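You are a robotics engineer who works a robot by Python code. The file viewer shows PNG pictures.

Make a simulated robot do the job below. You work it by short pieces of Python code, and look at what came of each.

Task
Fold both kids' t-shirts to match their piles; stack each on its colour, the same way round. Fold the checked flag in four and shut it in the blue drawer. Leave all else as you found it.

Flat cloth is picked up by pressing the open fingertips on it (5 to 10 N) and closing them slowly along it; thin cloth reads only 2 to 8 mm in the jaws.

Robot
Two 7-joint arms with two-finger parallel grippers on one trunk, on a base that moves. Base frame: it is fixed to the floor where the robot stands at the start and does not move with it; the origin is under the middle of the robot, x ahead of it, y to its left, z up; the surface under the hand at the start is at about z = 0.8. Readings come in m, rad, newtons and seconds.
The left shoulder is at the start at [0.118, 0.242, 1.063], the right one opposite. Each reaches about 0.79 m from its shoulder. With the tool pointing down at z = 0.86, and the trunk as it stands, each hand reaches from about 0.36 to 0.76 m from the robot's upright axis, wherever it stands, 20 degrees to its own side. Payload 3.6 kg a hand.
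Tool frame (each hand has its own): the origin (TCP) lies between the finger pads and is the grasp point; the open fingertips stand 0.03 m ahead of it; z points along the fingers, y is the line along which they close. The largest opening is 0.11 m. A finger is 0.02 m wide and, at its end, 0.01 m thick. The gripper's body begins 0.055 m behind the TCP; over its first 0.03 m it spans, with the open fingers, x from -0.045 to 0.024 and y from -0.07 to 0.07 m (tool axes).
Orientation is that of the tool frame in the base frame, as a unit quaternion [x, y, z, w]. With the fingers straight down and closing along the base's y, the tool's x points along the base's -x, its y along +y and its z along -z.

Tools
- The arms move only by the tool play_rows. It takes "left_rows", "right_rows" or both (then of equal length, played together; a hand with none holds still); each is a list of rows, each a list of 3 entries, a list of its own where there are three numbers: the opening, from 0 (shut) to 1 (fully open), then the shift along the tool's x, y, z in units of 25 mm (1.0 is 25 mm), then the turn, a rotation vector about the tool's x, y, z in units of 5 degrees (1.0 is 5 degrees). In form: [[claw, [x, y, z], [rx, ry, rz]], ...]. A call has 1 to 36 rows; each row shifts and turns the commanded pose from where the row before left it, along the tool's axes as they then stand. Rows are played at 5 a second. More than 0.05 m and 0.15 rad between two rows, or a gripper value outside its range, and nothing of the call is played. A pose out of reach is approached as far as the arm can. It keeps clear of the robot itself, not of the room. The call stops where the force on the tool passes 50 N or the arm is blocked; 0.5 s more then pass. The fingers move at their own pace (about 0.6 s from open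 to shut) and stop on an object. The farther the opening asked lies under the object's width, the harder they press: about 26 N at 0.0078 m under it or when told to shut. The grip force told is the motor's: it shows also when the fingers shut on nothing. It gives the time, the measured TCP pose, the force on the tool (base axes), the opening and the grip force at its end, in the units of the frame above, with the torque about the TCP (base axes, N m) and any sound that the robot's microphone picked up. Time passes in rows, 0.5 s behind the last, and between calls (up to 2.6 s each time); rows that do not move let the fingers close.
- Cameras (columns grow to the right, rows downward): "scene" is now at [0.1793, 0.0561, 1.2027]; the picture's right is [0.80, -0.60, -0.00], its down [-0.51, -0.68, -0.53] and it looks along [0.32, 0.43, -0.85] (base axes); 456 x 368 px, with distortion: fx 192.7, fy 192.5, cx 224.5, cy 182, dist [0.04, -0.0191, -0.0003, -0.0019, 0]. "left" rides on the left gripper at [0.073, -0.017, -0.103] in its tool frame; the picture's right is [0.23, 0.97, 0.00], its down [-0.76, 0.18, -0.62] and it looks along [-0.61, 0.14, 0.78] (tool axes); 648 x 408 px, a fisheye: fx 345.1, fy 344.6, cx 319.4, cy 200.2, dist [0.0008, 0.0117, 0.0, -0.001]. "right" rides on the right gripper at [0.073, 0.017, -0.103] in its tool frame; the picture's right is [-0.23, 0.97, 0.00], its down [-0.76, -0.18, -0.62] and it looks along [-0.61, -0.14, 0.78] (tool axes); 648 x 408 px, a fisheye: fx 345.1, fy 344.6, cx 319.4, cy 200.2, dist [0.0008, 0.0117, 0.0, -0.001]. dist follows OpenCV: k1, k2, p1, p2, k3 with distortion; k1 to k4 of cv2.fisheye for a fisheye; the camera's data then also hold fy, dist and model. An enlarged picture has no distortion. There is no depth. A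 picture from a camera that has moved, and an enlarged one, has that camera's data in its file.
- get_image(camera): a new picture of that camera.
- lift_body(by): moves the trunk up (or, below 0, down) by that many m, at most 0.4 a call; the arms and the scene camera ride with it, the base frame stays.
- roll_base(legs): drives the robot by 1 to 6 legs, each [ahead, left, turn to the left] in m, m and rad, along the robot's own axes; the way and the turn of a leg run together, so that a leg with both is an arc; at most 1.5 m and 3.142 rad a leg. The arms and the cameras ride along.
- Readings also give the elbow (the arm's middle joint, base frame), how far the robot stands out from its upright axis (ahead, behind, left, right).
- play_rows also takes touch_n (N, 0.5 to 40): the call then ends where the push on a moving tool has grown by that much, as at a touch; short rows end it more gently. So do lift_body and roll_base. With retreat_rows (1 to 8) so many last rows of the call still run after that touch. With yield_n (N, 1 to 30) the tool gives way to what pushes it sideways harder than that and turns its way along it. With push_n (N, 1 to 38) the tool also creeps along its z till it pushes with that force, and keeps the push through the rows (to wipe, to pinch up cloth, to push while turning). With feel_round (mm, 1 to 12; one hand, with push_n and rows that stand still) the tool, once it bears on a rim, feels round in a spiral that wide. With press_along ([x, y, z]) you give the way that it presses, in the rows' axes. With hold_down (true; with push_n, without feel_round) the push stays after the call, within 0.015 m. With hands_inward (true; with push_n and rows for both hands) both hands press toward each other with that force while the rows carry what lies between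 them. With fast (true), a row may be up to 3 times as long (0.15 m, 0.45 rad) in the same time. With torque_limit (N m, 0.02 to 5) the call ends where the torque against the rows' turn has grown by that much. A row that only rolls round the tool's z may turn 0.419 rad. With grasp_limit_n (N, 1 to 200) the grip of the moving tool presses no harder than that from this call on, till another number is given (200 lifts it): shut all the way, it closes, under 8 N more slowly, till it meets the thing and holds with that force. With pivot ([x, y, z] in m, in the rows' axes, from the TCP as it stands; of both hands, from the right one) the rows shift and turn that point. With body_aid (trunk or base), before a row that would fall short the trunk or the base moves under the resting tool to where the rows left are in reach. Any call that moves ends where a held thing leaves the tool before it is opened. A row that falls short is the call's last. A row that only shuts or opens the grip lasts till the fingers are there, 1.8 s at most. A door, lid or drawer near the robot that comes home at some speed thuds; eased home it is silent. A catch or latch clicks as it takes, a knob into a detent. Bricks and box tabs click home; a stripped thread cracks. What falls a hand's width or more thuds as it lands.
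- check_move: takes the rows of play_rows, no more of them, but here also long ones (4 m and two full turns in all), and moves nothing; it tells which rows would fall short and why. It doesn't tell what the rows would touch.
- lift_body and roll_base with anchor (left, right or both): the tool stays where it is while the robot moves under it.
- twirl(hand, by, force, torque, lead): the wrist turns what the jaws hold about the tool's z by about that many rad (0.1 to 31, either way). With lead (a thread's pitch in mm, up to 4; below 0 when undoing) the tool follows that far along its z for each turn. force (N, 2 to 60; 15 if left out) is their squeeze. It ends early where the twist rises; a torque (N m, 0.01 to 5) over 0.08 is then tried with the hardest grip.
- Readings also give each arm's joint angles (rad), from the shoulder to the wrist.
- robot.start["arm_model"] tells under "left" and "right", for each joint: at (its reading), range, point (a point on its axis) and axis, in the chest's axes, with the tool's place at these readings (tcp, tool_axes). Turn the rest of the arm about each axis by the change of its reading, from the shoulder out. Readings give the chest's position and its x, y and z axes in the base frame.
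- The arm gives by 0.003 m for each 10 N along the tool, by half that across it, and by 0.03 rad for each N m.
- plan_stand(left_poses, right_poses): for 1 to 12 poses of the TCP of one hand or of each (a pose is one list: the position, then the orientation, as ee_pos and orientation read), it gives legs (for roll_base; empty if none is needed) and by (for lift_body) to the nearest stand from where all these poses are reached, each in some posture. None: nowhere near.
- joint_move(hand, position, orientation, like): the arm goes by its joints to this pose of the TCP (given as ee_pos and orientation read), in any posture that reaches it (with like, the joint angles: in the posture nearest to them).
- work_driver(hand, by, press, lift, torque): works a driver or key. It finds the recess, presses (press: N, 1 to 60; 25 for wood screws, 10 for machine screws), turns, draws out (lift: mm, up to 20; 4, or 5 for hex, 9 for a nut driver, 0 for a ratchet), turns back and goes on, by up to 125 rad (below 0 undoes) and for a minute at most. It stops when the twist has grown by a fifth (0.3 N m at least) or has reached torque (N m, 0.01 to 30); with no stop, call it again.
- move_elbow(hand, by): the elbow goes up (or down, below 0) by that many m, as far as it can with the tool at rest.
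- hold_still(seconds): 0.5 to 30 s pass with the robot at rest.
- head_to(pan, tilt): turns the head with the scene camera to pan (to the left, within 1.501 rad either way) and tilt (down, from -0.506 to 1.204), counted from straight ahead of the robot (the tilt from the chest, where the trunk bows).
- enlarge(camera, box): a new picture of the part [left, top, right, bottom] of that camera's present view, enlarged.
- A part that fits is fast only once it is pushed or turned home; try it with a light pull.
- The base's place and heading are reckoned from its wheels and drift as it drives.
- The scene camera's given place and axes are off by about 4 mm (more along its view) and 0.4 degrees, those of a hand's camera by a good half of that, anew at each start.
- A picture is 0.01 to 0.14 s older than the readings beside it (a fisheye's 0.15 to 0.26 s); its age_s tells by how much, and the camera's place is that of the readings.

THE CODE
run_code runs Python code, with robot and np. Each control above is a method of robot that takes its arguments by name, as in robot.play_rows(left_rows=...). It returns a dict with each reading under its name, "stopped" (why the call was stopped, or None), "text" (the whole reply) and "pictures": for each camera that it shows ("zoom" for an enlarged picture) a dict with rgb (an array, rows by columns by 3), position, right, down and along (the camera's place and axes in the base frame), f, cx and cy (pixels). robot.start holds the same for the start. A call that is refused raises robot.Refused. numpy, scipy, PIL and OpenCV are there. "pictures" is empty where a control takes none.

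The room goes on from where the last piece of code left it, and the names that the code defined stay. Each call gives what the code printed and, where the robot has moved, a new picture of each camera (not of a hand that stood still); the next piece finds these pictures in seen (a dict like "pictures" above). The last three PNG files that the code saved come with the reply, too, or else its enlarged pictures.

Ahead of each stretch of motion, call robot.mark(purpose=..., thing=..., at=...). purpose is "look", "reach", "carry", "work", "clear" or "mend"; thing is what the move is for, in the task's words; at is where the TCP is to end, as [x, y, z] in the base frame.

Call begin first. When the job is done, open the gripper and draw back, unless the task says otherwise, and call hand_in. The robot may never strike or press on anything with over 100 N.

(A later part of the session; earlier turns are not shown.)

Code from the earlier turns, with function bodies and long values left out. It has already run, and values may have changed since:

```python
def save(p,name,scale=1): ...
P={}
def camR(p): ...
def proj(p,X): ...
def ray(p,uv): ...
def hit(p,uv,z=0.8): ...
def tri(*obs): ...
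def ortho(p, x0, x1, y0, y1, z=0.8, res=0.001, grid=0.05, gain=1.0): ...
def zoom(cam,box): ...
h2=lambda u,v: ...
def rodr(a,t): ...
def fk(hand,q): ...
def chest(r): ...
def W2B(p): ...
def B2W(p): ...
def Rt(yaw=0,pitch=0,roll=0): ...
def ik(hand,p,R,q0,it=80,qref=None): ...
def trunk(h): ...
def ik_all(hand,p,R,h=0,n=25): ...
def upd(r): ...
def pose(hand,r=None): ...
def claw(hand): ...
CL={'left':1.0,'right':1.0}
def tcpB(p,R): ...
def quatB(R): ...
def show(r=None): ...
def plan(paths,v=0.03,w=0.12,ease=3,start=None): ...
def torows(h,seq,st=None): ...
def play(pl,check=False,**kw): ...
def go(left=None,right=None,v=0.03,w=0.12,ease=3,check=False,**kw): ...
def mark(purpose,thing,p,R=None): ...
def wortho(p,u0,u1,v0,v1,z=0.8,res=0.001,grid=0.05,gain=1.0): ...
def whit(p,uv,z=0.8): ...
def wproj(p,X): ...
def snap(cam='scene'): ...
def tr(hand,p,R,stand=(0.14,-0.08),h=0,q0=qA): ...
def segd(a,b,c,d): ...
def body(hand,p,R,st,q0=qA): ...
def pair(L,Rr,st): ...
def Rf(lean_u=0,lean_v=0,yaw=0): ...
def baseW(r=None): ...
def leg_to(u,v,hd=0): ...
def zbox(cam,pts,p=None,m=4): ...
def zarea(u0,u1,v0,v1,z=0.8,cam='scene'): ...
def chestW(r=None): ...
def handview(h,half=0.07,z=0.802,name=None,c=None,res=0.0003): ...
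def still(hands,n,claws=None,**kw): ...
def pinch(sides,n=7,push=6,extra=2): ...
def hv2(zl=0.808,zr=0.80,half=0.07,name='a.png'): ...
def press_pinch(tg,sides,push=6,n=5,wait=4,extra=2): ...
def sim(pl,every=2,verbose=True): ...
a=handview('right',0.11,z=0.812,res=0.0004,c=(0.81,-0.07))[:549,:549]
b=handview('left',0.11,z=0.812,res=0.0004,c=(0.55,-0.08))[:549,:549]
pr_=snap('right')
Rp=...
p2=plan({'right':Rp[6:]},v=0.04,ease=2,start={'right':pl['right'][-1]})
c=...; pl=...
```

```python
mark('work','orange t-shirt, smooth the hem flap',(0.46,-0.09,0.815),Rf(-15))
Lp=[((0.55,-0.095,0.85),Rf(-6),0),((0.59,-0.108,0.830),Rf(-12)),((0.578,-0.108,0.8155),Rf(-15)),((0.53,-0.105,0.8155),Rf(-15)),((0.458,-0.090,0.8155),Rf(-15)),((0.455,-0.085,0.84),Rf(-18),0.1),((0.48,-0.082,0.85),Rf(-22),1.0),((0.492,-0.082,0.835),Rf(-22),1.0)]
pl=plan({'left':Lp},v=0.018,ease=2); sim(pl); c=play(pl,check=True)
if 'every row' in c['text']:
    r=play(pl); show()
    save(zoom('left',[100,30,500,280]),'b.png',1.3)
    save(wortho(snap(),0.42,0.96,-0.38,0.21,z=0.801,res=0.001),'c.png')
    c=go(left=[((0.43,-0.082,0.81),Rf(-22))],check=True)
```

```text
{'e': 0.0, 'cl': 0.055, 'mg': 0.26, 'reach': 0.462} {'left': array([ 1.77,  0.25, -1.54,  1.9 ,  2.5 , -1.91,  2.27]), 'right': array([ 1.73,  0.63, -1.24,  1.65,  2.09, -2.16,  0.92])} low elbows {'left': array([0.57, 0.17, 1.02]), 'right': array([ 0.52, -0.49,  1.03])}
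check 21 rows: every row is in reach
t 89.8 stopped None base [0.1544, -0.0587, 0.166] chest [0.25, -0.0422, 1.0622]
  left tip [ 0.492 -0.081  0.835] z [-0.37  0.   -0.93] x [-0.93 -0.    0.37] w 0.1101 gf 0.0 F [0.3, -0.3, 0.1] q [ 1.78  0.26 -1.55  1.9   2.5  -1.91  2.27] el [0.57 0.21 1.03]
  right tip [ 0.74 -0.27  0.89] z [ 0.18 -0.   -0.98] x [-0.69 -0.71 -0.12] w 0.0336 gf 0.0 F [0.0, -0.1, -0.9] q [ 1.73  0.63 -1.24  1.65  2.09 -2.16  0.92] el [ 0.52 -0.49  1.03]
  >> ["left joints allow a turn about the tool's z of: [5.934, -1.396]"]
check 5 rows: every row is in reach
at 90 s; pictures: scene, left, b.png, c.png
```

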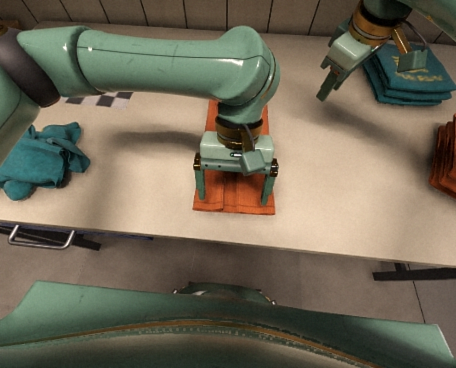

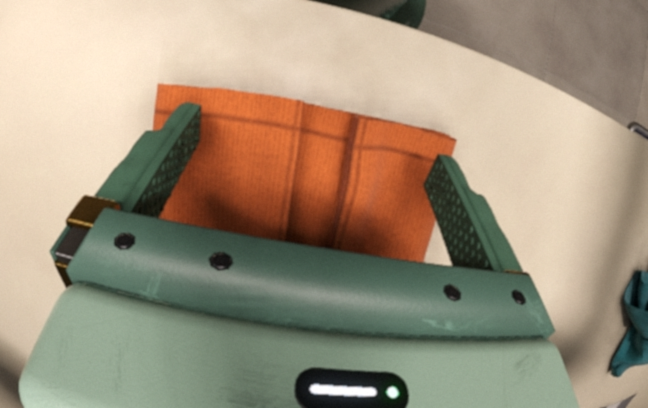

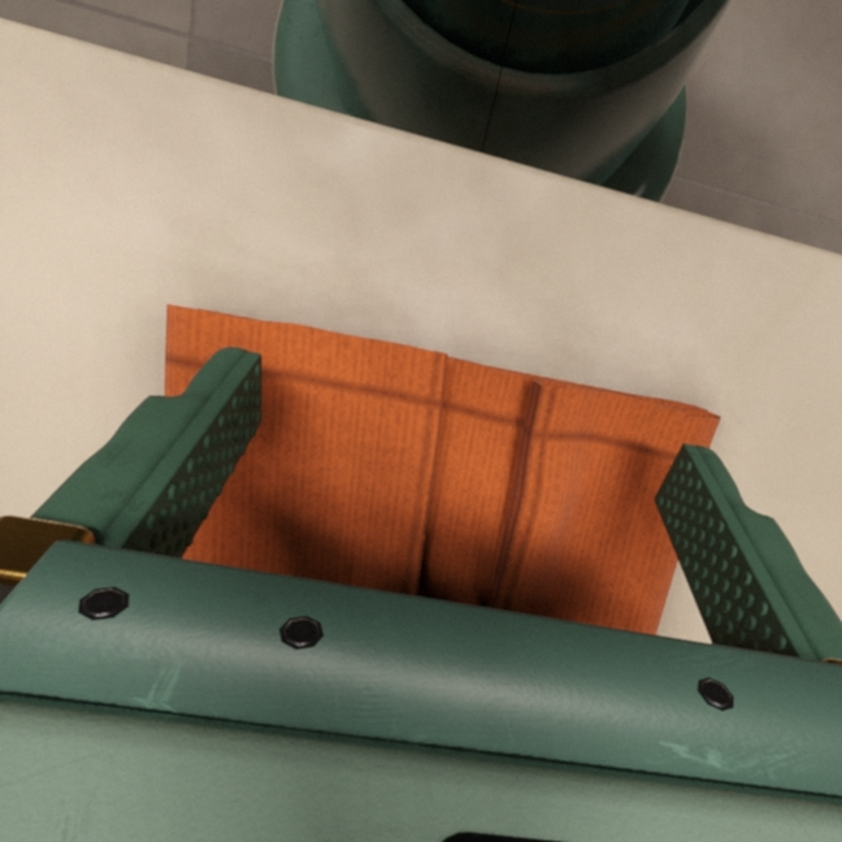

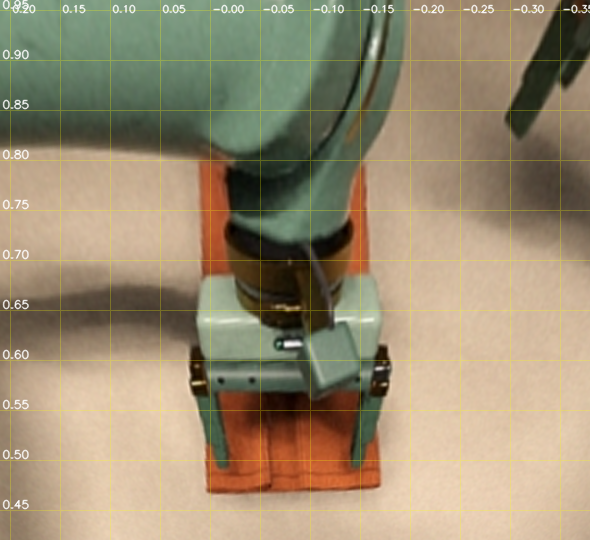

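```python
mark('work','orange t-shirt, draw the strip nearer',(0.43,-0.080,0.81),Rf(-22))
pl=plan({'left':[((0.494,-0.082,0.818),Rf(-22))]},v=0.009,ease=0); pl['left']+=[pl['left'][-1]]*3
p2=plan({'left':[((0.434,-0.078,0.818),Rf(-22))]},v=0.012,ease=2,start={'left':pl['left'][-1]})
pl['left']+=p2['left']
r=play(pl,push_n=5); show()
save(wortho(snap(),0.38,0.96,-0.38,0.21,z=0.801,res=0.001),'c.png')
```

```text
t 92.7 stopped None base [0.1544, -0.0587, 0.166] chest [0.25, -0.0421, 1.0622]
  left tip [ 0.43  -0.078  0.81 ] z [-0.37  0.   -0.93] x [-0.93 -0.    0.37] w 0.1101 gf 0.0 F [0.8, 0.3, 0.9] q [ 1.73  0.25 -1.6   2.1   2.35 -1.78  2.39] el [0.57 0.21 1.02]
  right tip [ 0.74 -0.27  0.89] z [ 0.18 -0.   -0.98] x [-0.69 -0.71 -0.12] w 0.0336 gf 0.2 F [-0.1, 0.1, -0.8] q [ 1.73  0.63 -1.24  1.65  2.09 -2.15  0.92] el [ 0.52 -0.49  1.03]
  >> ["left joints allow a turn about the tool's z of: [6.109, -1.571]"]
at 93 s; pictures: scene, left, c.png
```

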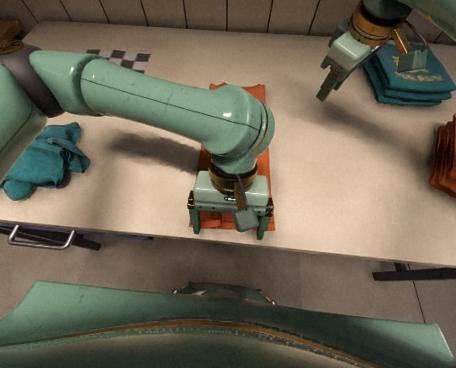

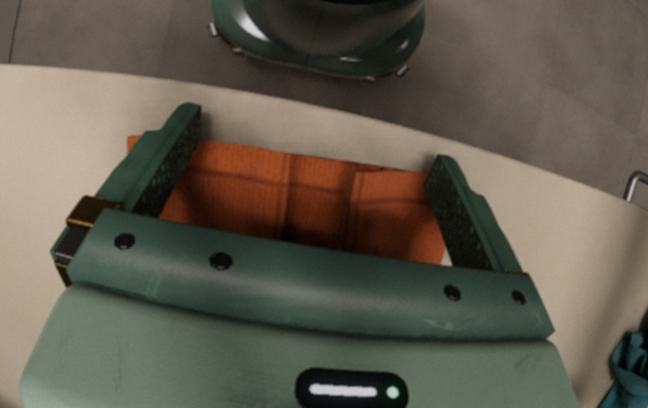

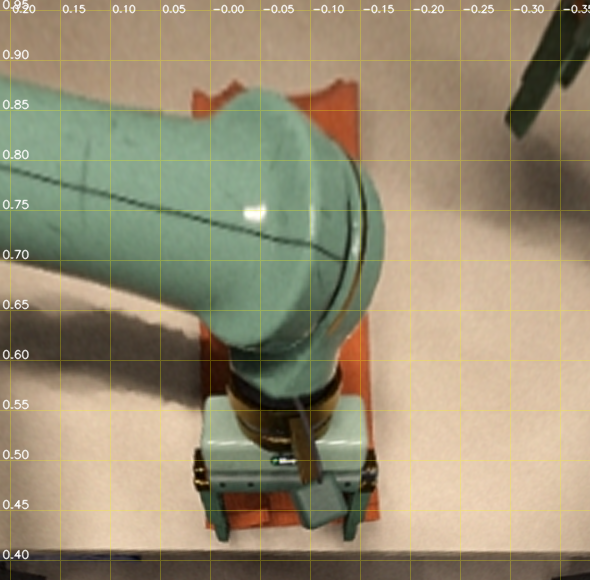

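```python
mark('reach','orange t-shirt, shoulders',(0.845,0.0,0.81),Rt(-90))
cw=0.036/0.11
Lp=[((0.435,-0.075,0.85),Rf(-20),1.0),((0.58,0.03,0.90),Rf(-5,0,-45),0.6),((0.76,0.06,0.885),Rf(0,0,-90),cw)]
Rp=[((0.74,-0.27,0.89),None,cw),((0.75,-0.24,0.89),Rf(5,0,68)),((0.76,-0.20,0.885),Rf(0,0,90))]
pl=plan({'left':Lp,'right':Rp},v=0.04,w=0.13); sim(pl); c=play(pl,check=True)
if 'every row' in c['text']:
    r=play(pl); show()
    r=upd(robot.roll_base(legs=[[0.028,0,0]])); show(); print(baseW(),chestW()[0])
    P['z8']=zarea(0.40,0.92,-0.2,0.06)
    save(wortho(P['z8'],0.40,0.92,-0.2,0.06,z=0.803,res=0.0006),'c.png')
    a=handview('left',0.12,z=0.81,res=0.0004,c=(0.80,-0.06))[:599,:599]; b=handview('right',0.12,z=0.802,res=0.0004,c=(0.80,-0.06))[:599,:599]
    save(np.hstack([a,b]),'a.png')
```

```text
{'e': 0.0, 'cl': 0.152, 'mg': 0.076, 'reach': 0.52} {'left': array([ 1.56,  0.3 , -0.88,  1.3 ,  2.32, -2.79,  0.44]), 'right': array([ 1.72,  0.31, -1.17,  1.26,  2.22, -2.38,  0.21])} low elbows {'left': array([0.56, 0.23, 0.99]), 'right': array([ 0.56, -0.4 ,  1.03])}
check 17 rows: every row is in reach
t 96.7 stopped None base [0.1544, -0.0587, 0.166] chest [0.2499, -0.0422, 1.0626]
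  left tip [0.76  0.06  0.883] z [-0. -0. -1.] x [ 0.  1. -0.] w 0.036 gf 0.0 F [0.3, 0.1, -0.2] q [ 1.67  0.37 -1.09  1.3   2.24 -2.47  0.23] el [0.56 0.25 1.02]
  right tip [ 0.76  -0.2    0.886] z [-0.  0. -1.] x [-0. -1. -0.] w 0.0366 gf 0.0 F [-0.1, 0.4, -0.4] q [ 1.71  0.31 -1.15  1.25  2.23 -2.4   0.22] el [ 0.56 -0.4   1.03]
  >> ["left joints allow a turn about the tool's z of: [3.491, -3.491]", "right joints allow a turn about the tool's z of: [3.491, -3.491]"]
t 98.0 stopped None base [0.1785, -0.0558, 0.162] chest [0.2776, -0.0377, 1.0625]
  left tip [0.788 0.059 0.883] z [-0. -0. -1.] x [ 0.  1. -0.] w 0.036 gf 0.1 F [0.4, 0.2, 0.0] q [ 1.67  0.37 -1.09  1.3   2.24 -2.47  0.23] el [0.59 0.24 1.02]
  right tip [ 0.788 -0.201  0.885] z [-0.  0. -1.] x [-0. -1. -0.] w 0.0366 gf 0.1 F [0.0, 0.2, -0.6] q [ 1.71  0.3  -1.15  1.25  2.22 -2.4   0.22] el [ 0.59 -0.39  1.02]
[ 0.167 -0.085 -0.318] [ 0.267 -0.083  1.062]
at 98 s; pictures: scene, right, left, c.png, a.png
```

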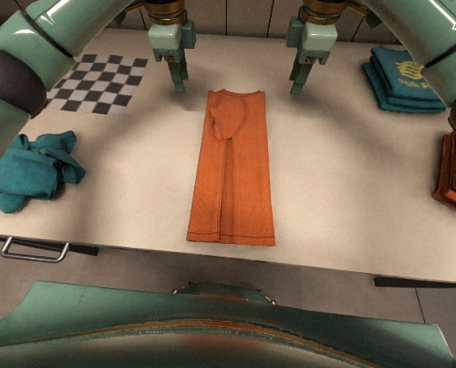

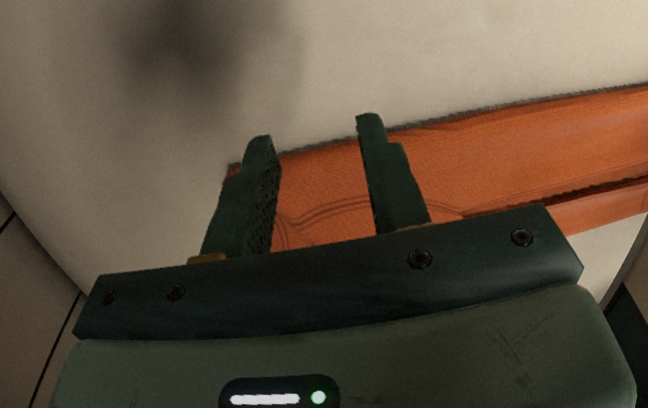

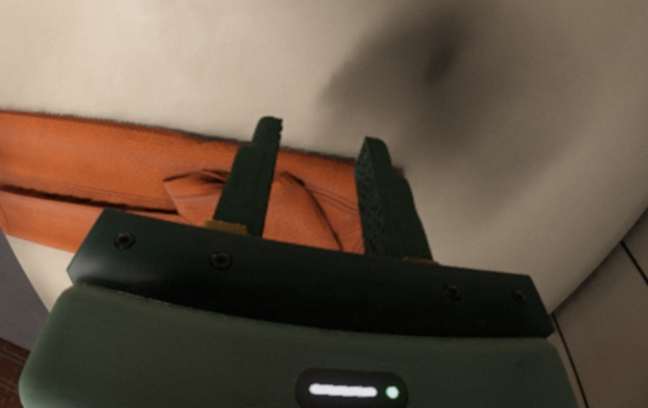

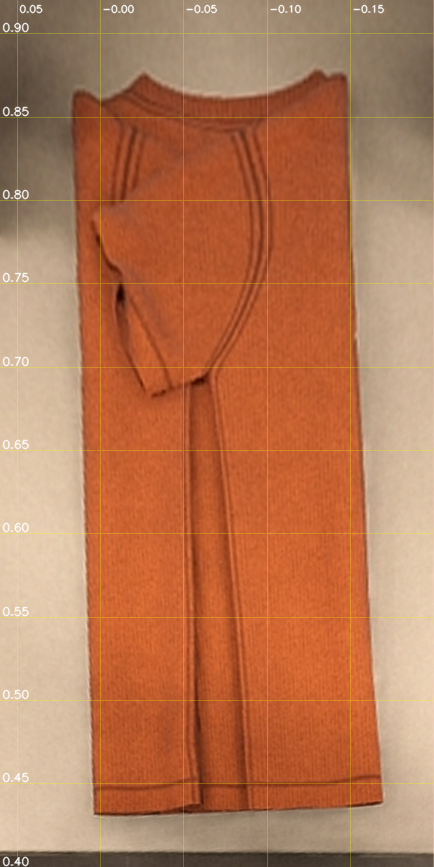

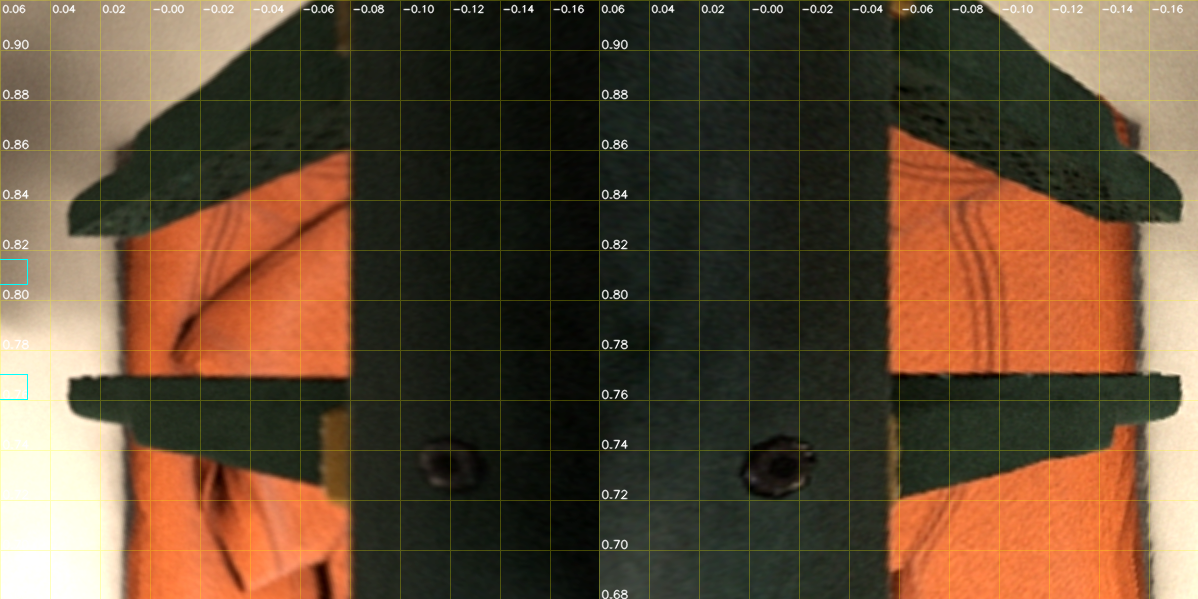

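```python
mark('reach','orange t-shirt, shoulders',(0.831,0.0,0.812),Rt(-90))
Lp=[((0.825,0.01,0.855),Rt(-90),0.038/0.11),((0.830,0.001,0.826),Rt(-90))]
Rp=[((0.835,-0.145,0.85),Rt(90),0.038/0.11),((0.843,-0.135,0.818),Rt(90))]
pl=plan({'left':Lp,'right':Rp},v=0.025,ease=2); sim(pl); c=play(pl,check=True)
if 'every row' in c['text']:
    r=play(pl); show(); hv2(0.812,0.802)
```

```text
{'e': 0.0, 'cl': 0.037, 'mg': 0.322, 'reach': 0.59} {'left': array([ 1.59,  0.08, -0.97,  0.9 ,  1.83, -2.3 , -0.06]), 'right': array([ 1.67, -0.08, -1.04,  0.61,  1.74, -2.12, -0.25])} low elbows {'left': array([0.59, 0.16, 0.99]), 'right': array([ 0.59, -0.28,  1.01])}
check 7 rows: every row is in reach
t 100.1 stopped None base [0.1784, -0.0558, 0.162] chest [0.278, -0.0376, 1.0624]
  left tip [0.831 0.001 0.826] z [ 0.  0. -1.] x [0. 1. 0.] w 0.039 gf 0.0 F [0.3, -0.1, 0.3] q [ 1.6   0.09 -1.01  0.91  1.85 -2.27 -0.07] el [0.59 0.16 0.99]
  right tip [ 0.843 -0.135  0.818] z [-0. -0. -1.] x [-0. -1.  0.] w 0.0366 gf 0.0 F [-0.1, 0.2, -1.0] q [ 1.67 -0.07 -1.08  0.62  1.77 -2.1  -0.24] el [ 0.59 -0.28  1.01]
  >> ["left joints allow a turn about the tool's z of: [2.967, -3.142]", "right joints allow a turn about the tool's z of: [3.316, -2.793]"]
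at 100 s; pictures: scene, right, left, a.png
```

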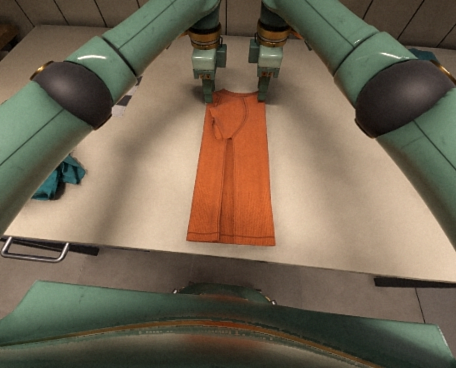

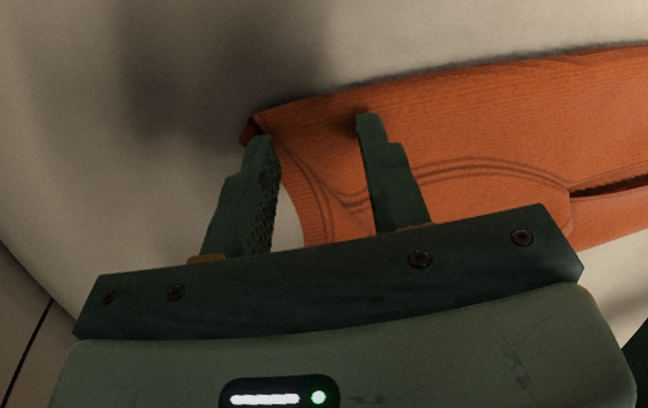

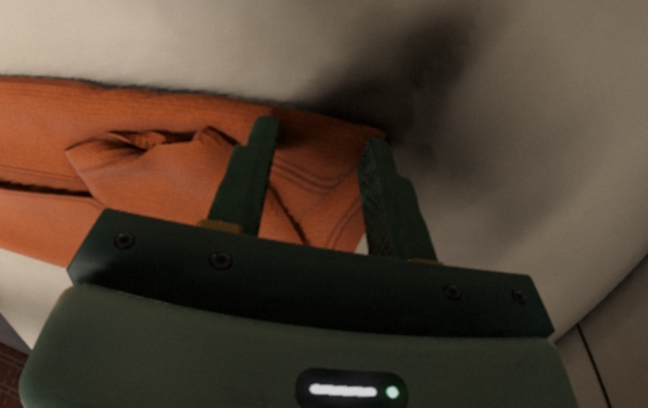

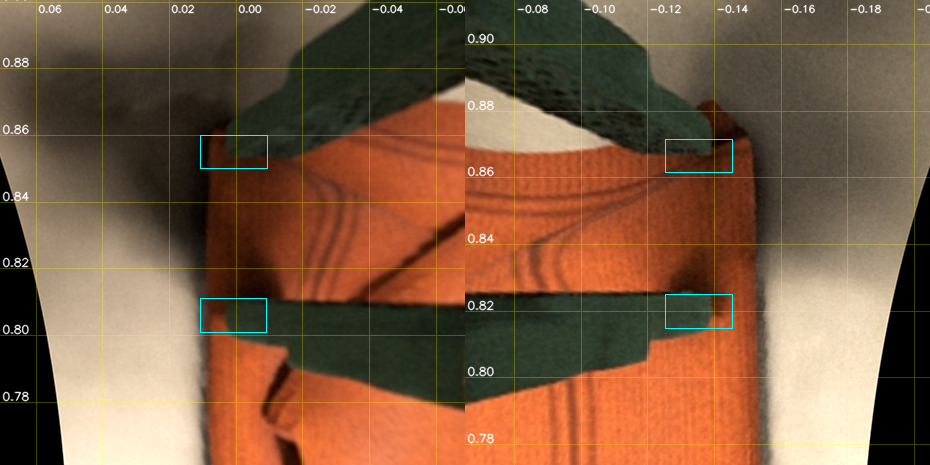

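```python
mark('reach','orange t-shirt, pinch shoulders',(0.813,-0.003,0.807),Rt(-90))
CL['right']=0.040/0.11; CL['left']=0.039/0.11
r=press_pinch({'left':((0.830,-0.003,0.820),Rt(-90)),'right':((0.843,-0.139,0.812),Rt(90))},{'left':-1,'right':1},n=7,wait=7,push=7); show()
save(np.hstack([zoom('left',[230,40,430,240])['rgb'],zoom('right',[220,40,420,240])['rgb']]),'b.png')
save(wortho(zarea(0.40,0.92,-0.2,0.06),0.40,0.92,-0.2,0.06,z=0.803,res=0.0006),'c.png')
```

```text
t 104.2 stopped None base [0.1785, -0.0558, 0.162] chest [0.2769, -0.0378, 1.0625]
  left tip [ 0.811 -0.003  0.81 ] z [ 0. -0. -1.] x [-0.  1. -0.] w 0.0048 gf 26.0 F [2.4, -0.2, 7.2] q [ 1.54  0.14 -1.03  1.05  1.87 -2.27  0.02] el [0.59 0.18 0.98]
  right tip [ 0.825 -0.138  0.797] z [ 0. -0. -1.] x [ 0.01 -1.    0.  ] w 0.0078 gf 10.6 F [1.8, 0.6, 7.9] q [ 1.59  0.01 -1.09  0.83  1.78 -2.13 -0.13] el [ 0.59 -0.3   0.99]
  >> ["left joints allow a turn about the tool's z of: [2.967, -3.142]", "right joints allow a turn about the tool's z of: [3.142, -2.793]"]
at 104 s; pictures: scene, right, left, b.png, c.png
```

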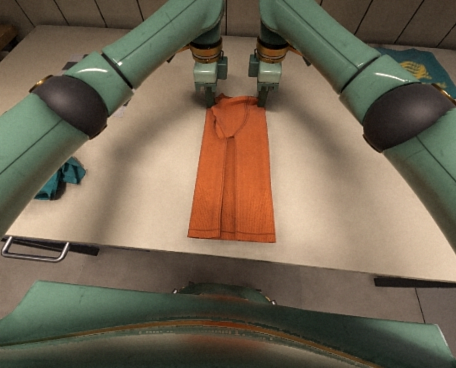

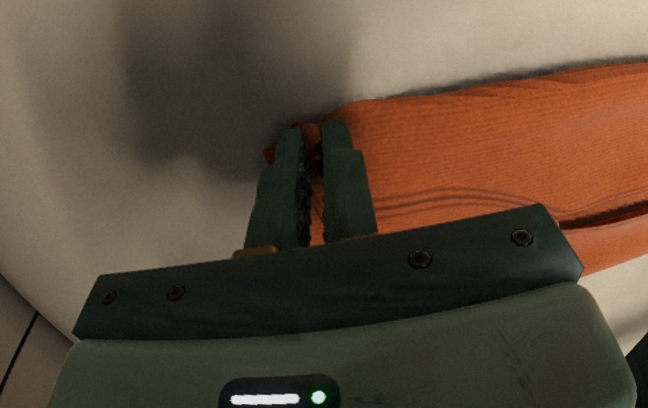

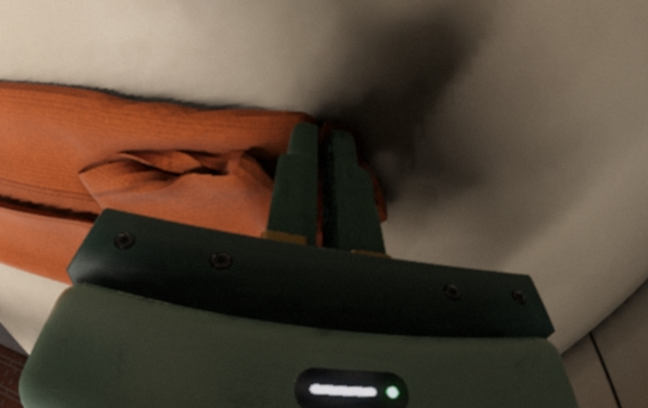

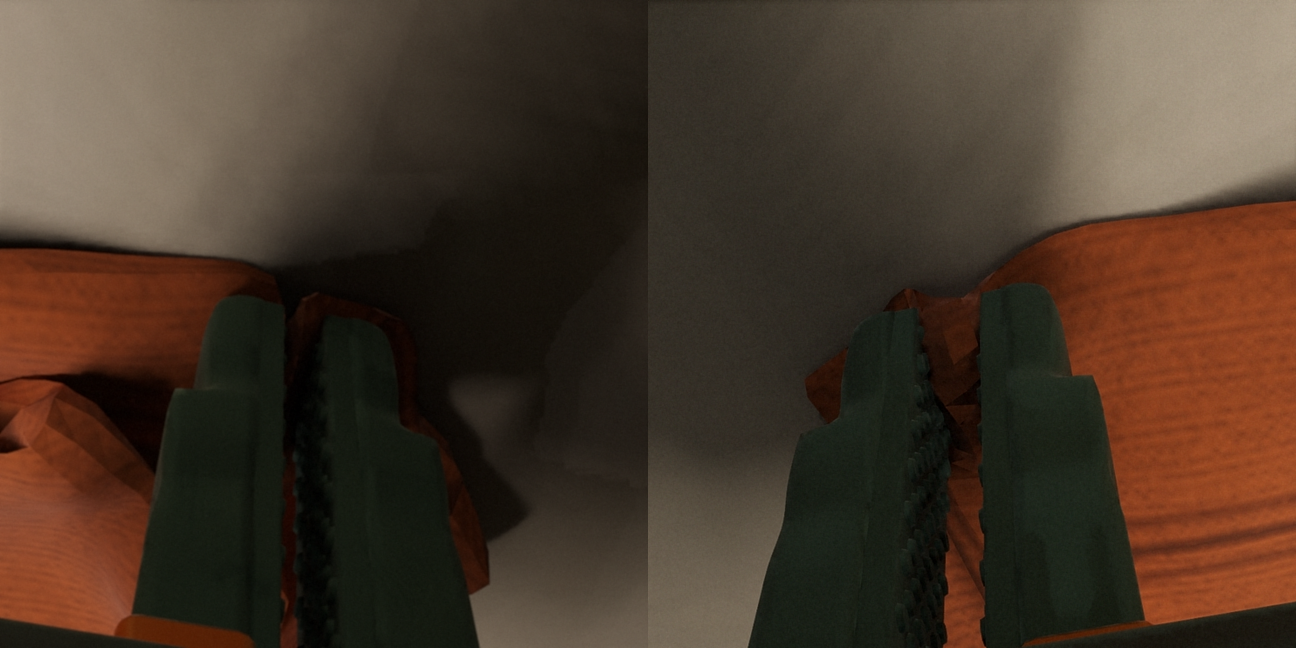

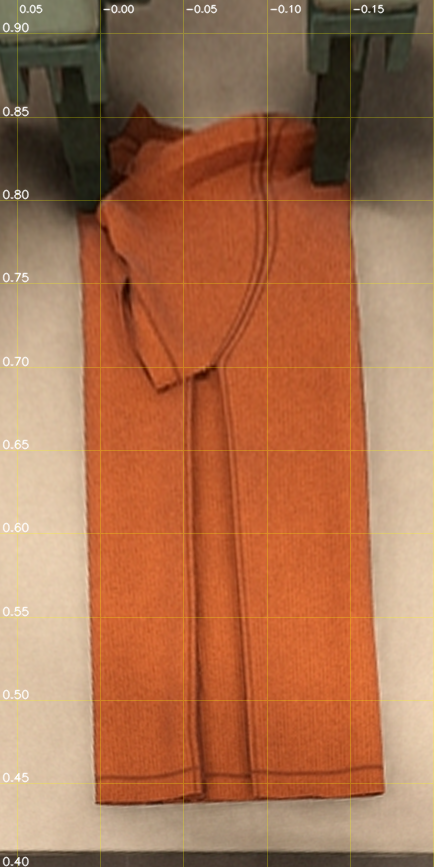

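```python
mark('work','orange t-shirt, fold collar to hem',(0.506,-0.017,0.83),Rf(60,0,-90))
Lp=[((0.775,-0.004,0.852),Rf(4,0,-90)),((0.715,-0.007,0.912),Rf(14,0,-90)),((0.66,-0.010,0.95),Rf(26,0,-90))]
Rp=[((0.783,-0.139,0.843),Rf(4,0,90)),((0.718,-0.142,0.906),Rf(14,0,90)),((0.66,-0.145,0.946),Rf(26,0,90))]
pl=plan({'left':Lp,'right':Rp},v=0.022); sim(pl); c=play(pl,check=True)
if 'every row' in c['text']:
    r=play(pl); show()
    if not r['stopped'] and min(r['left_gripper_width'],r['right_gripper_width'])>0.001:
        r=upd(robot.roll_base(legs=[leg_to(0.0,-0.085)],anchor='both')); show(); print(baseW(),chestW()[0])
    save(zarea(0.40,0.80,-0.22,0.06,0.85),'c.png',2)
```

```text
{'e': 0.0, 'cl': 0.035, 'mg': 0.36, 'reach': 0.57} {'left': array([ 1.87,  0.45, -1.27,  2.15,  2.18, -2.38,  0.92]), 'right': array([ 1.88,  0.41, -1.3 ,  2.13,  2.15, -2.34,  0.91])} low elbows {'left': array([0.59, 0.18, 0.98]), 'right': array([ 0.59, -0.33,  0.99])}
check 14 rows: every row is in reach
t 107.9 stopped None base [0.1784, -0.0558, 0.162] chest [0.2775, -0.0378, 1.063]
  left tip [ 0.661 -0.01   0.948] z [ 0.43  0.   -0.9 ] x [0.   1.   0.01] w 0.0045 gf 25.8 F [1.1, -0.2, -0.1] q [ 1.89  0.46 -1.29  2.15  2.17 -2.35  0.9 ] el [0.58 0.27 1.07]
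  right tip [ 0.66  -0.146  0.943] z [ 0.44  0.   -0.9 ] x [ 0. -1. -0.] w 0.0069 gf 8.2 F [-0.2, -0.4, -1.0] q [ 1.9   0.42 -1.33  2.14  2.12 -2.29  0.89] el [ 0.58 -0.43  1.08]
  >> ["left joints allow a turn about the tool's z of: [4.189, -2.443]", "right joints allow a turn about the tool's z of: [2.443, -4.189]"]
t 112.2 stopped None base [0.013, -0.0844, 0.162] chest [0.1145, -0.0669, 1.0624]
  left tip [ 0.662 -0.014  0.947] z [ 0.44 -0.   -0.9 ] x [ 0.01  1.   -0.  ] w 0.0045 gf 25.6 F [0.7, -0.3, -0.1] q [ 1.67  0.24 -1.    1.48  1.74 -2.31  0.23] el [0.43 0.21 1.02]
  right tip [ 0.66  -0.149  0.942] z [ 0.44 -0.   -0.9 ] x [-0.01 -1.    0.  ] w 0.0069 gf 8.2 F [0.1, -0.5, -1.2] q [ 1.7   0.24 -1.08  1.47  1.74 -2.24  0.24] el [ 0.43 -0.38  1.02]
[-0.001 -0.085 -0.318] [ 0.102 -0.085  1.062]
at 113 s; pictures: scene, right, left, c.png
```

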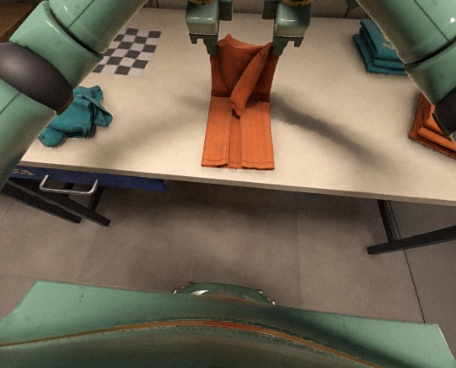

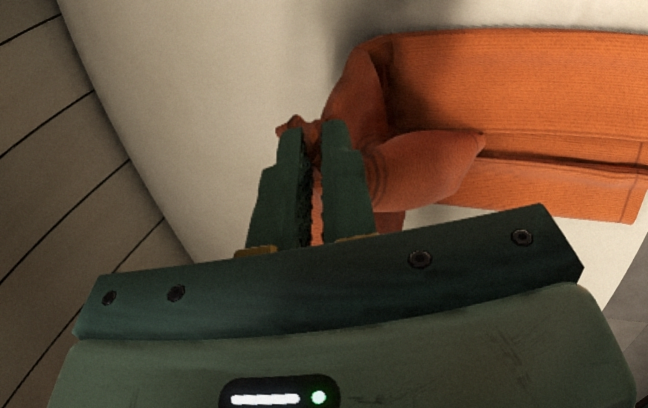

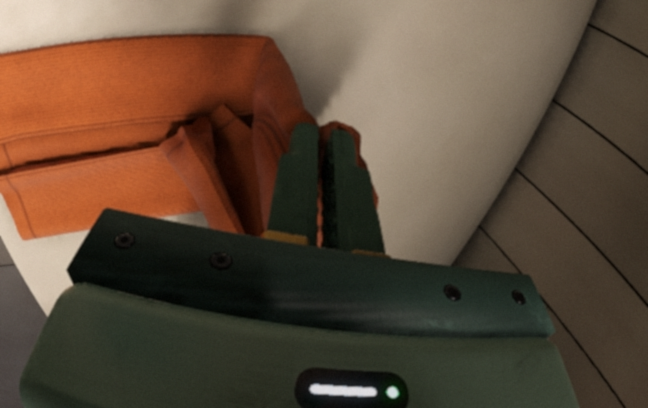

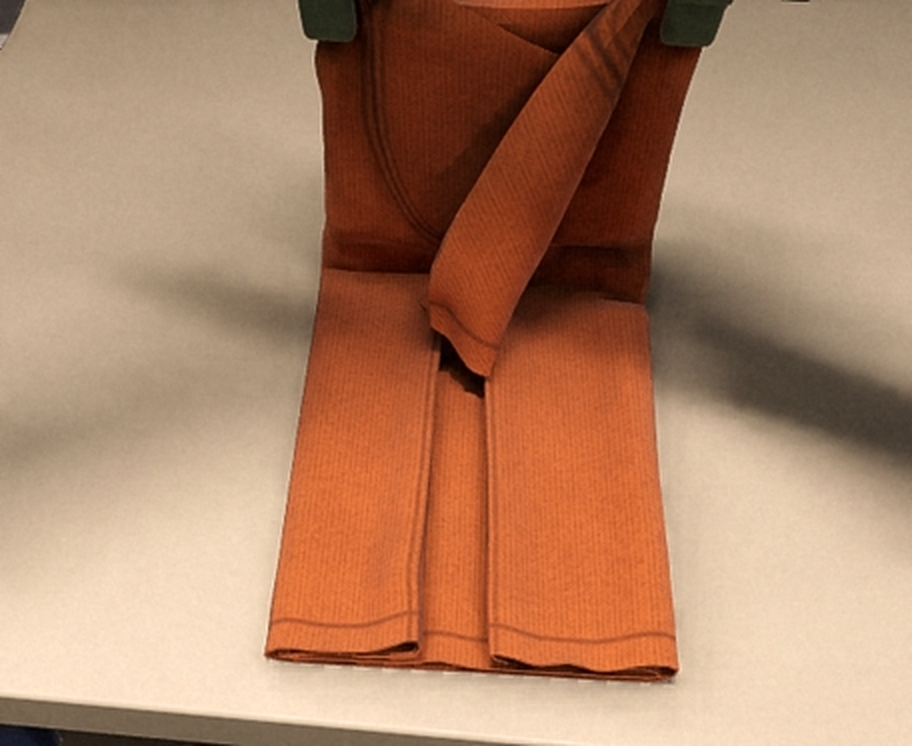

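```python
save(wortho(zarea(0.38,0.72,-0.22,0.06),0.38,0.72,-0.22,0.06,z=0.803,res=0.0005,grid=0.02),'c.png')
for tl in (55,65):
    Lp=[((0.60,-0.014,0.912),Rf(tl*0.62,0,-90)),((0.545,-0.016,0.868),Rf(tl*0.85,0,-90)),((0.505,-0.017,0.838),Rf(tl,0,-90)),((0.44,-0.017,0.84),Rf(tl,0,-90))]
    Rp=[((0.598,-0.149,0.905),Rf(tl*0.62,0,90)),((0.541,-0.151,0.860),Rf(tl*0.85,0,90)),((0.499,-0.153,0.830),Rf(tl,0,90)),((0.44,-0.153,0.83),Rf(tl,0,90))]
    pl=plan({'left':Lp,'right':Rp},v=0.022); sim(pl); c=play(pl,check=True)
```

```text
{'e': 0.007, 'cl': 0.028, 'mg': 0.02, 'reach': 0.481} {'left': array([ 1.71,  0.27, -1.9 ,  2.49,  1.69, -2.84,  1.81]), 'right': array([ 1.67,  0.29, -1.9 ,  2.49,  1.63, -2.84,  1.78])} low elbows {'left': array([0.36, 0.25, 0.87]), 'right': array([ 0.36, -0.42,  0.89])}
check 16 rows: left hand would fall short: row 15, 16 (row 15: the arm would meet the robot's body; short by 0.011 m and 0.0 rad; the last pose is in reach with the trunk moved by 0.05 m; with body_aid the robot looks for a place from which the rows are in reach)
right hand would fall short: row 15, 16 (row 15: the arm would meet the robot's body; short by 0.01 m and 0.0 rad; the last pose is in reach with the trunk moved by 0.05 m; with body_aid the robot looks for a place from which the rows are in reach)
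{'e': 0.003, 'cl': 0.034, 'mg': 0.02, 'reach': 0.48} {'left': array([ 0.96,  0.36, -1.5 ,  2.49,  0.77, -2.82,  0.95]), 'right': array([ 1.01,  0.38, -1.57,  2.48,  0.8 , -2.82,  1.03])} low elbows {'left': array([0.31, 0.24, 0.82]), 'right': array([ 0.32, -0.42,  0.83])}
check 16 rows: left hand would fall short: row 14, 15, 16 (row 14: the arm would meet the robot's body; short by 0.018 m and 0.0 rad; the last pose is in reach with the trunk moved by 0.1 m; with body_aid the robot looks for a place from which the rows are in reach)
right hand would fall short: row 14, 15 (row 14: the arm would meet the robot's body; short by 0.016 m and 0.0 rad; the last pose is in reach with the trunk moved by 0.1 m; with body_aid the robot looks for a place from which the rows are in reach)
at 113 s; pictures: scene, c.png
```

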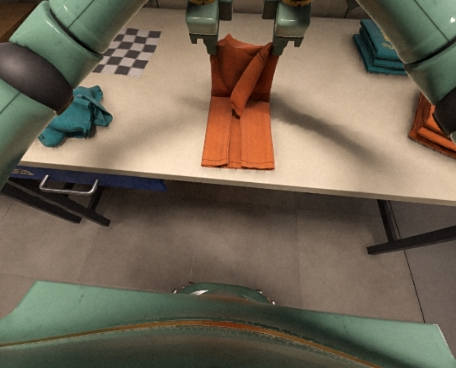

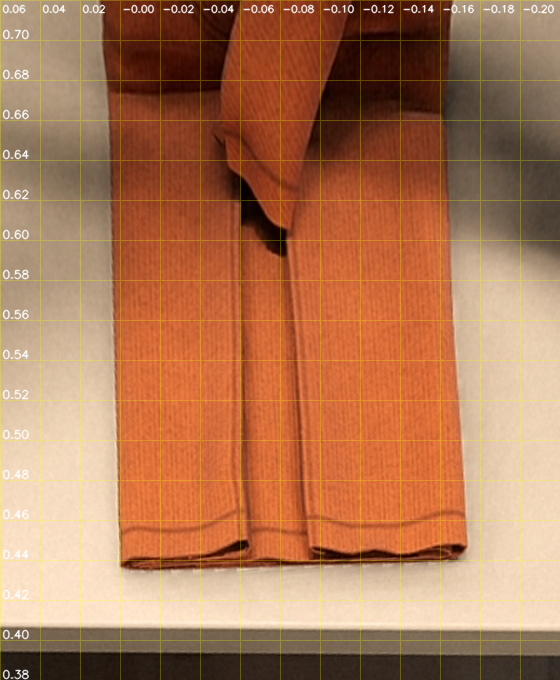

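```python
r=upd(robot.roll_base(legs=[leg_to(-0.08,-0.085)],anchor='both')); show(); print(baseW())
tl=58
Lp=[((0.60,-0.015,0.912),Rf(tl*0.62,0,-90)),((0.545,-0.017,0.868),Rf(tl*0.85,0,-90)),((0.502,-0.018,0.836),Rf(tl,0,-90))]
Rp=[((0.598,-0.150,0.905),Rf(tl*0.62,0,90)),((0.541,-0.152,0.860),Rf(tl*0.85,0,90)),((0.497,-0.154,0.829),Rf(tl,0,90))]
pl=plan({'left':Lp,'right':Rp},v=0.022); w_=sim(pl); c=play(pl,check=True)
if 'every row' in c['text']:
    r=play(pl); show()
    save(zarea(0.40,0.72,-0.22,0.06,0.82),'c.png',2)
```

```text
t 114.9 stopped None base [-0.0621, -0.095, 0.171] chest [0.0402, -0.0792, 1.0627]
  left tip [ 0.665 -0.015  0.947] z [ 0.44 -0.   -0.9 ] x [0.01 1.   0.  ] w 0.0045 gf 26.0 F [0.6, -0.2, 0.0] q [ 1.74  0.06 -0.94  0.97  1.46 -2.03 -0.22] el [0.36 0.15 1.04]
  right tip [ 0.664 -0.15   0.942] z [ 0.44 -0.01 -0.9 ] x [-0.01 -1.    0.  ] w 0.0069 gf 7.8 F [-0.2, -0.2, -1.1] q [ 1.75  0.08 -1.01  0.98  1.49 -2.   -0.17] el [ 0.36 -0.32  1.04]
[-0.077 -0.083  0.198]
{'e': 0.0, 'cl': 0.035, 'mg': 0.354, 'reach': 0.554} {'left': array([ 1.21,  0.43, -1.3 ,  2.14,  0.76, -2.11,  0.48]), 'right': array([ 1.26,  0.46, -1.37,  2.16,  0.77, -2.1 ,  0.55])} low elbows {'left': array([0.29, 0.26, 0.89]), 'right': array([ 0.29, -0.44,  0.9 ])}
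check 13 rows: every row is in reach
t 118.7 stopped None base [-0.0621, -0.095, 0.171] chest [0.0403, -0.0792, 1.0627]
  left tip [ 0.502 -0.019  0.836] z [ 0.85 -0.   -0.53] x [ 0.  1. -0.] w 0.0042 gf 26.2 F [1.4, -0.2, 0.3] q [ 1.21  0.43 -1.29  2.14  0.75 -2.11  0.47] el [0.28 0.26 0.89]
  right tip [ 0.497 -0.154  0.829] z [ 0.85  0.   -0.53] x [-0. -1. -0.] w 0.0066 gf 7.5 F [-0.4, -0.4, -1.1] q [ 1.25  0.46 -1.36  2.16  0.78 -2.11  0.54] el [ 0.29 -0.44  0.9 ]
  >> ["left joints allow a turn about the tool's z of: [4.363, -3.142]", "right joints allow a turn about the tool's z of: [3.316, -4.538]"]
at 120 s; pictures: scene, right, left, c.png
```

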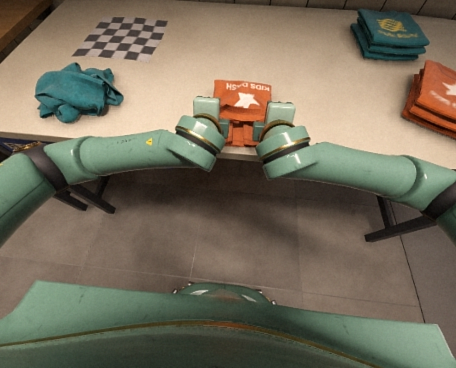

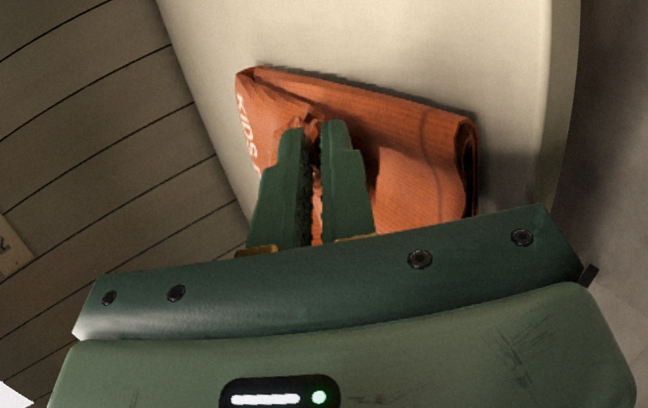

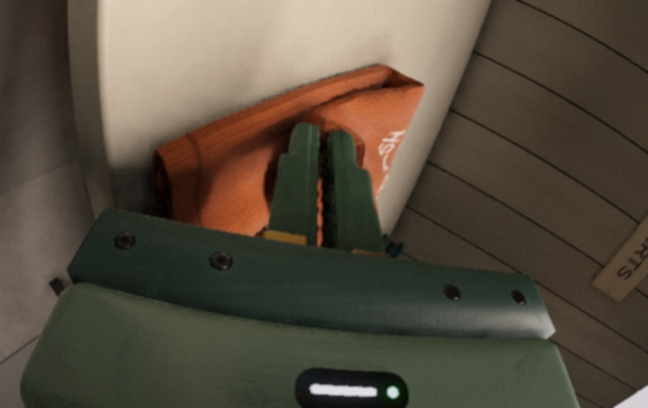

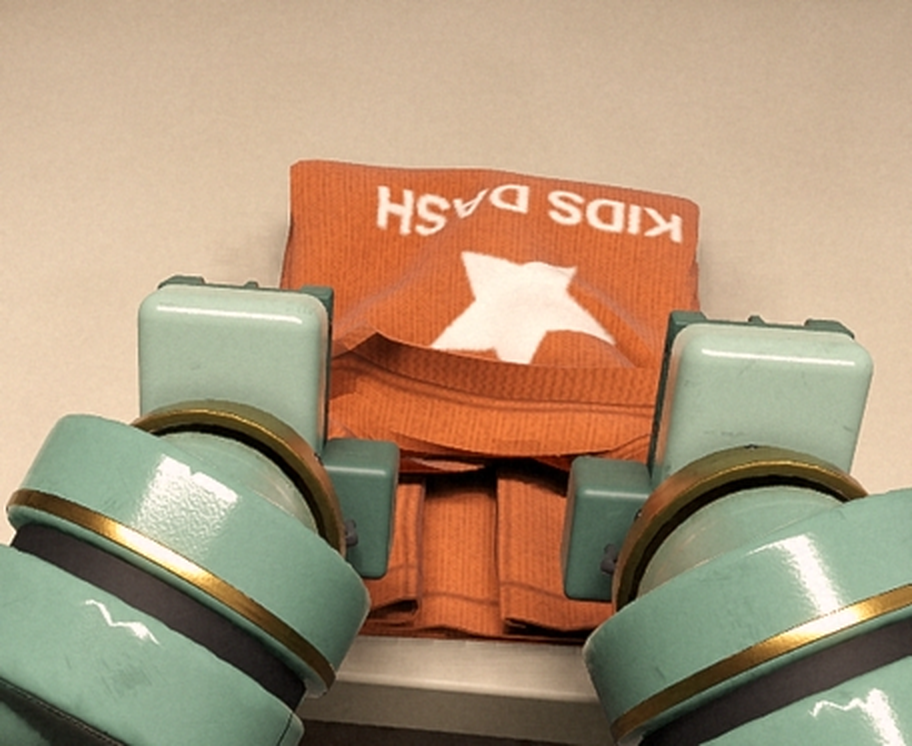

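```python
mark('clear','orange t-shirt, let go of the shoulders',(0.45,0.02,0.88),Rf(35,0,-90))
cw=0.02/0.11
pL,RL=pose('left'); pR,RR=pose('right')
pl={'left':[(pL+[0.001,0,0.002],RL,0.012/0.11),(pL+[0.002,0,0.004],RL,cw)],'right':[(pR+[0.001,0,0.002],RR,0.012/0.11),(pR+[0.002,0,0.004],RR,cw)]}
Lp=[((0.475,-0.018,0.842),Rf(54,0,-90)),((0.448,-0.012,0.848),Rf(48,0,-90)),((0.45,0.04,0.90),Rf(20,0,-90))]
Rp=[((0.470,-0.154,0.835),Rf(54,0,90)),((0.445,-0.160,0.842),Rf(48,0,90)),((0.45,-0.21,0.90),Rf(20,0,90))]
p2=plan({'left':Lp,'right':Rp},v=0.015,ease=2,start={h:pl[h][-1] for h in pl})
for h in pl: pl[h]+=p2[h]
w_=sim(pl); c=play(pl,check=True)
if 'every row' in c['text']:
    r=play(pl); show()
    z=zarea(0.40,0.72,-0.22,0.06,0.82); save(z,'c.png',2); save(wortho(z,0.38,0.72,-0.22,0.06,z=0.815,res=0.0005,grid=0.02),'b.png')
```

```text
{'e': 0.0, 'cl': 0.036, 'mg': 0.049, 'reach': 0.354} {'left': array([ 1.46,  0.49, -0.94,  2.08,  2.25, -2.75,  0.88]), 'right': array([ 1.49,  0.52, -0.98,  2.09,  2.21, -2.66,  0.83])} low elbows {'left': array([0.27, 0.24, 0.86]), 'right': array([ 0.28, -0.43,  0.87])}
check 14 rows: every row is in reach
t 123.7 stopped None base [-0.0621, -0.095, 0.171] chest [0.04, -0.0791, 1.0633]
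  left tip [0.45 0.04 0.9 ] z [ 0.34  0.01 -0.94] x [-0.01  1.    0.  ] w 0.0201 gf 0.1 F [0.7, 0.2, 0.2] q [ 1.58  0.55 -1.09  2.08  2.12 -2.47  0.72] el [0.32 0.3  1.  ]
  right tip [ 0.449 -0.21   0.9  ] z [ 0.35 -0.   -0.94] x [ 0. -1.  0.] w 0.0204 gf 0.1 F [0.0, -0.3, -1.0] q [ 1.6   0.57 -1.12  2.1   2.1  -2.42  0.7 ] el [ 0.32 -0.47  1.  ]
  >> ["left joints allow a turn about the tool's z of: [3.84, -2.618]", "right joints allow a turn about the tool's z of: [2.618, -3.84]"]
at 124 s; pictures: scene, right, left, c.png, b.png
```

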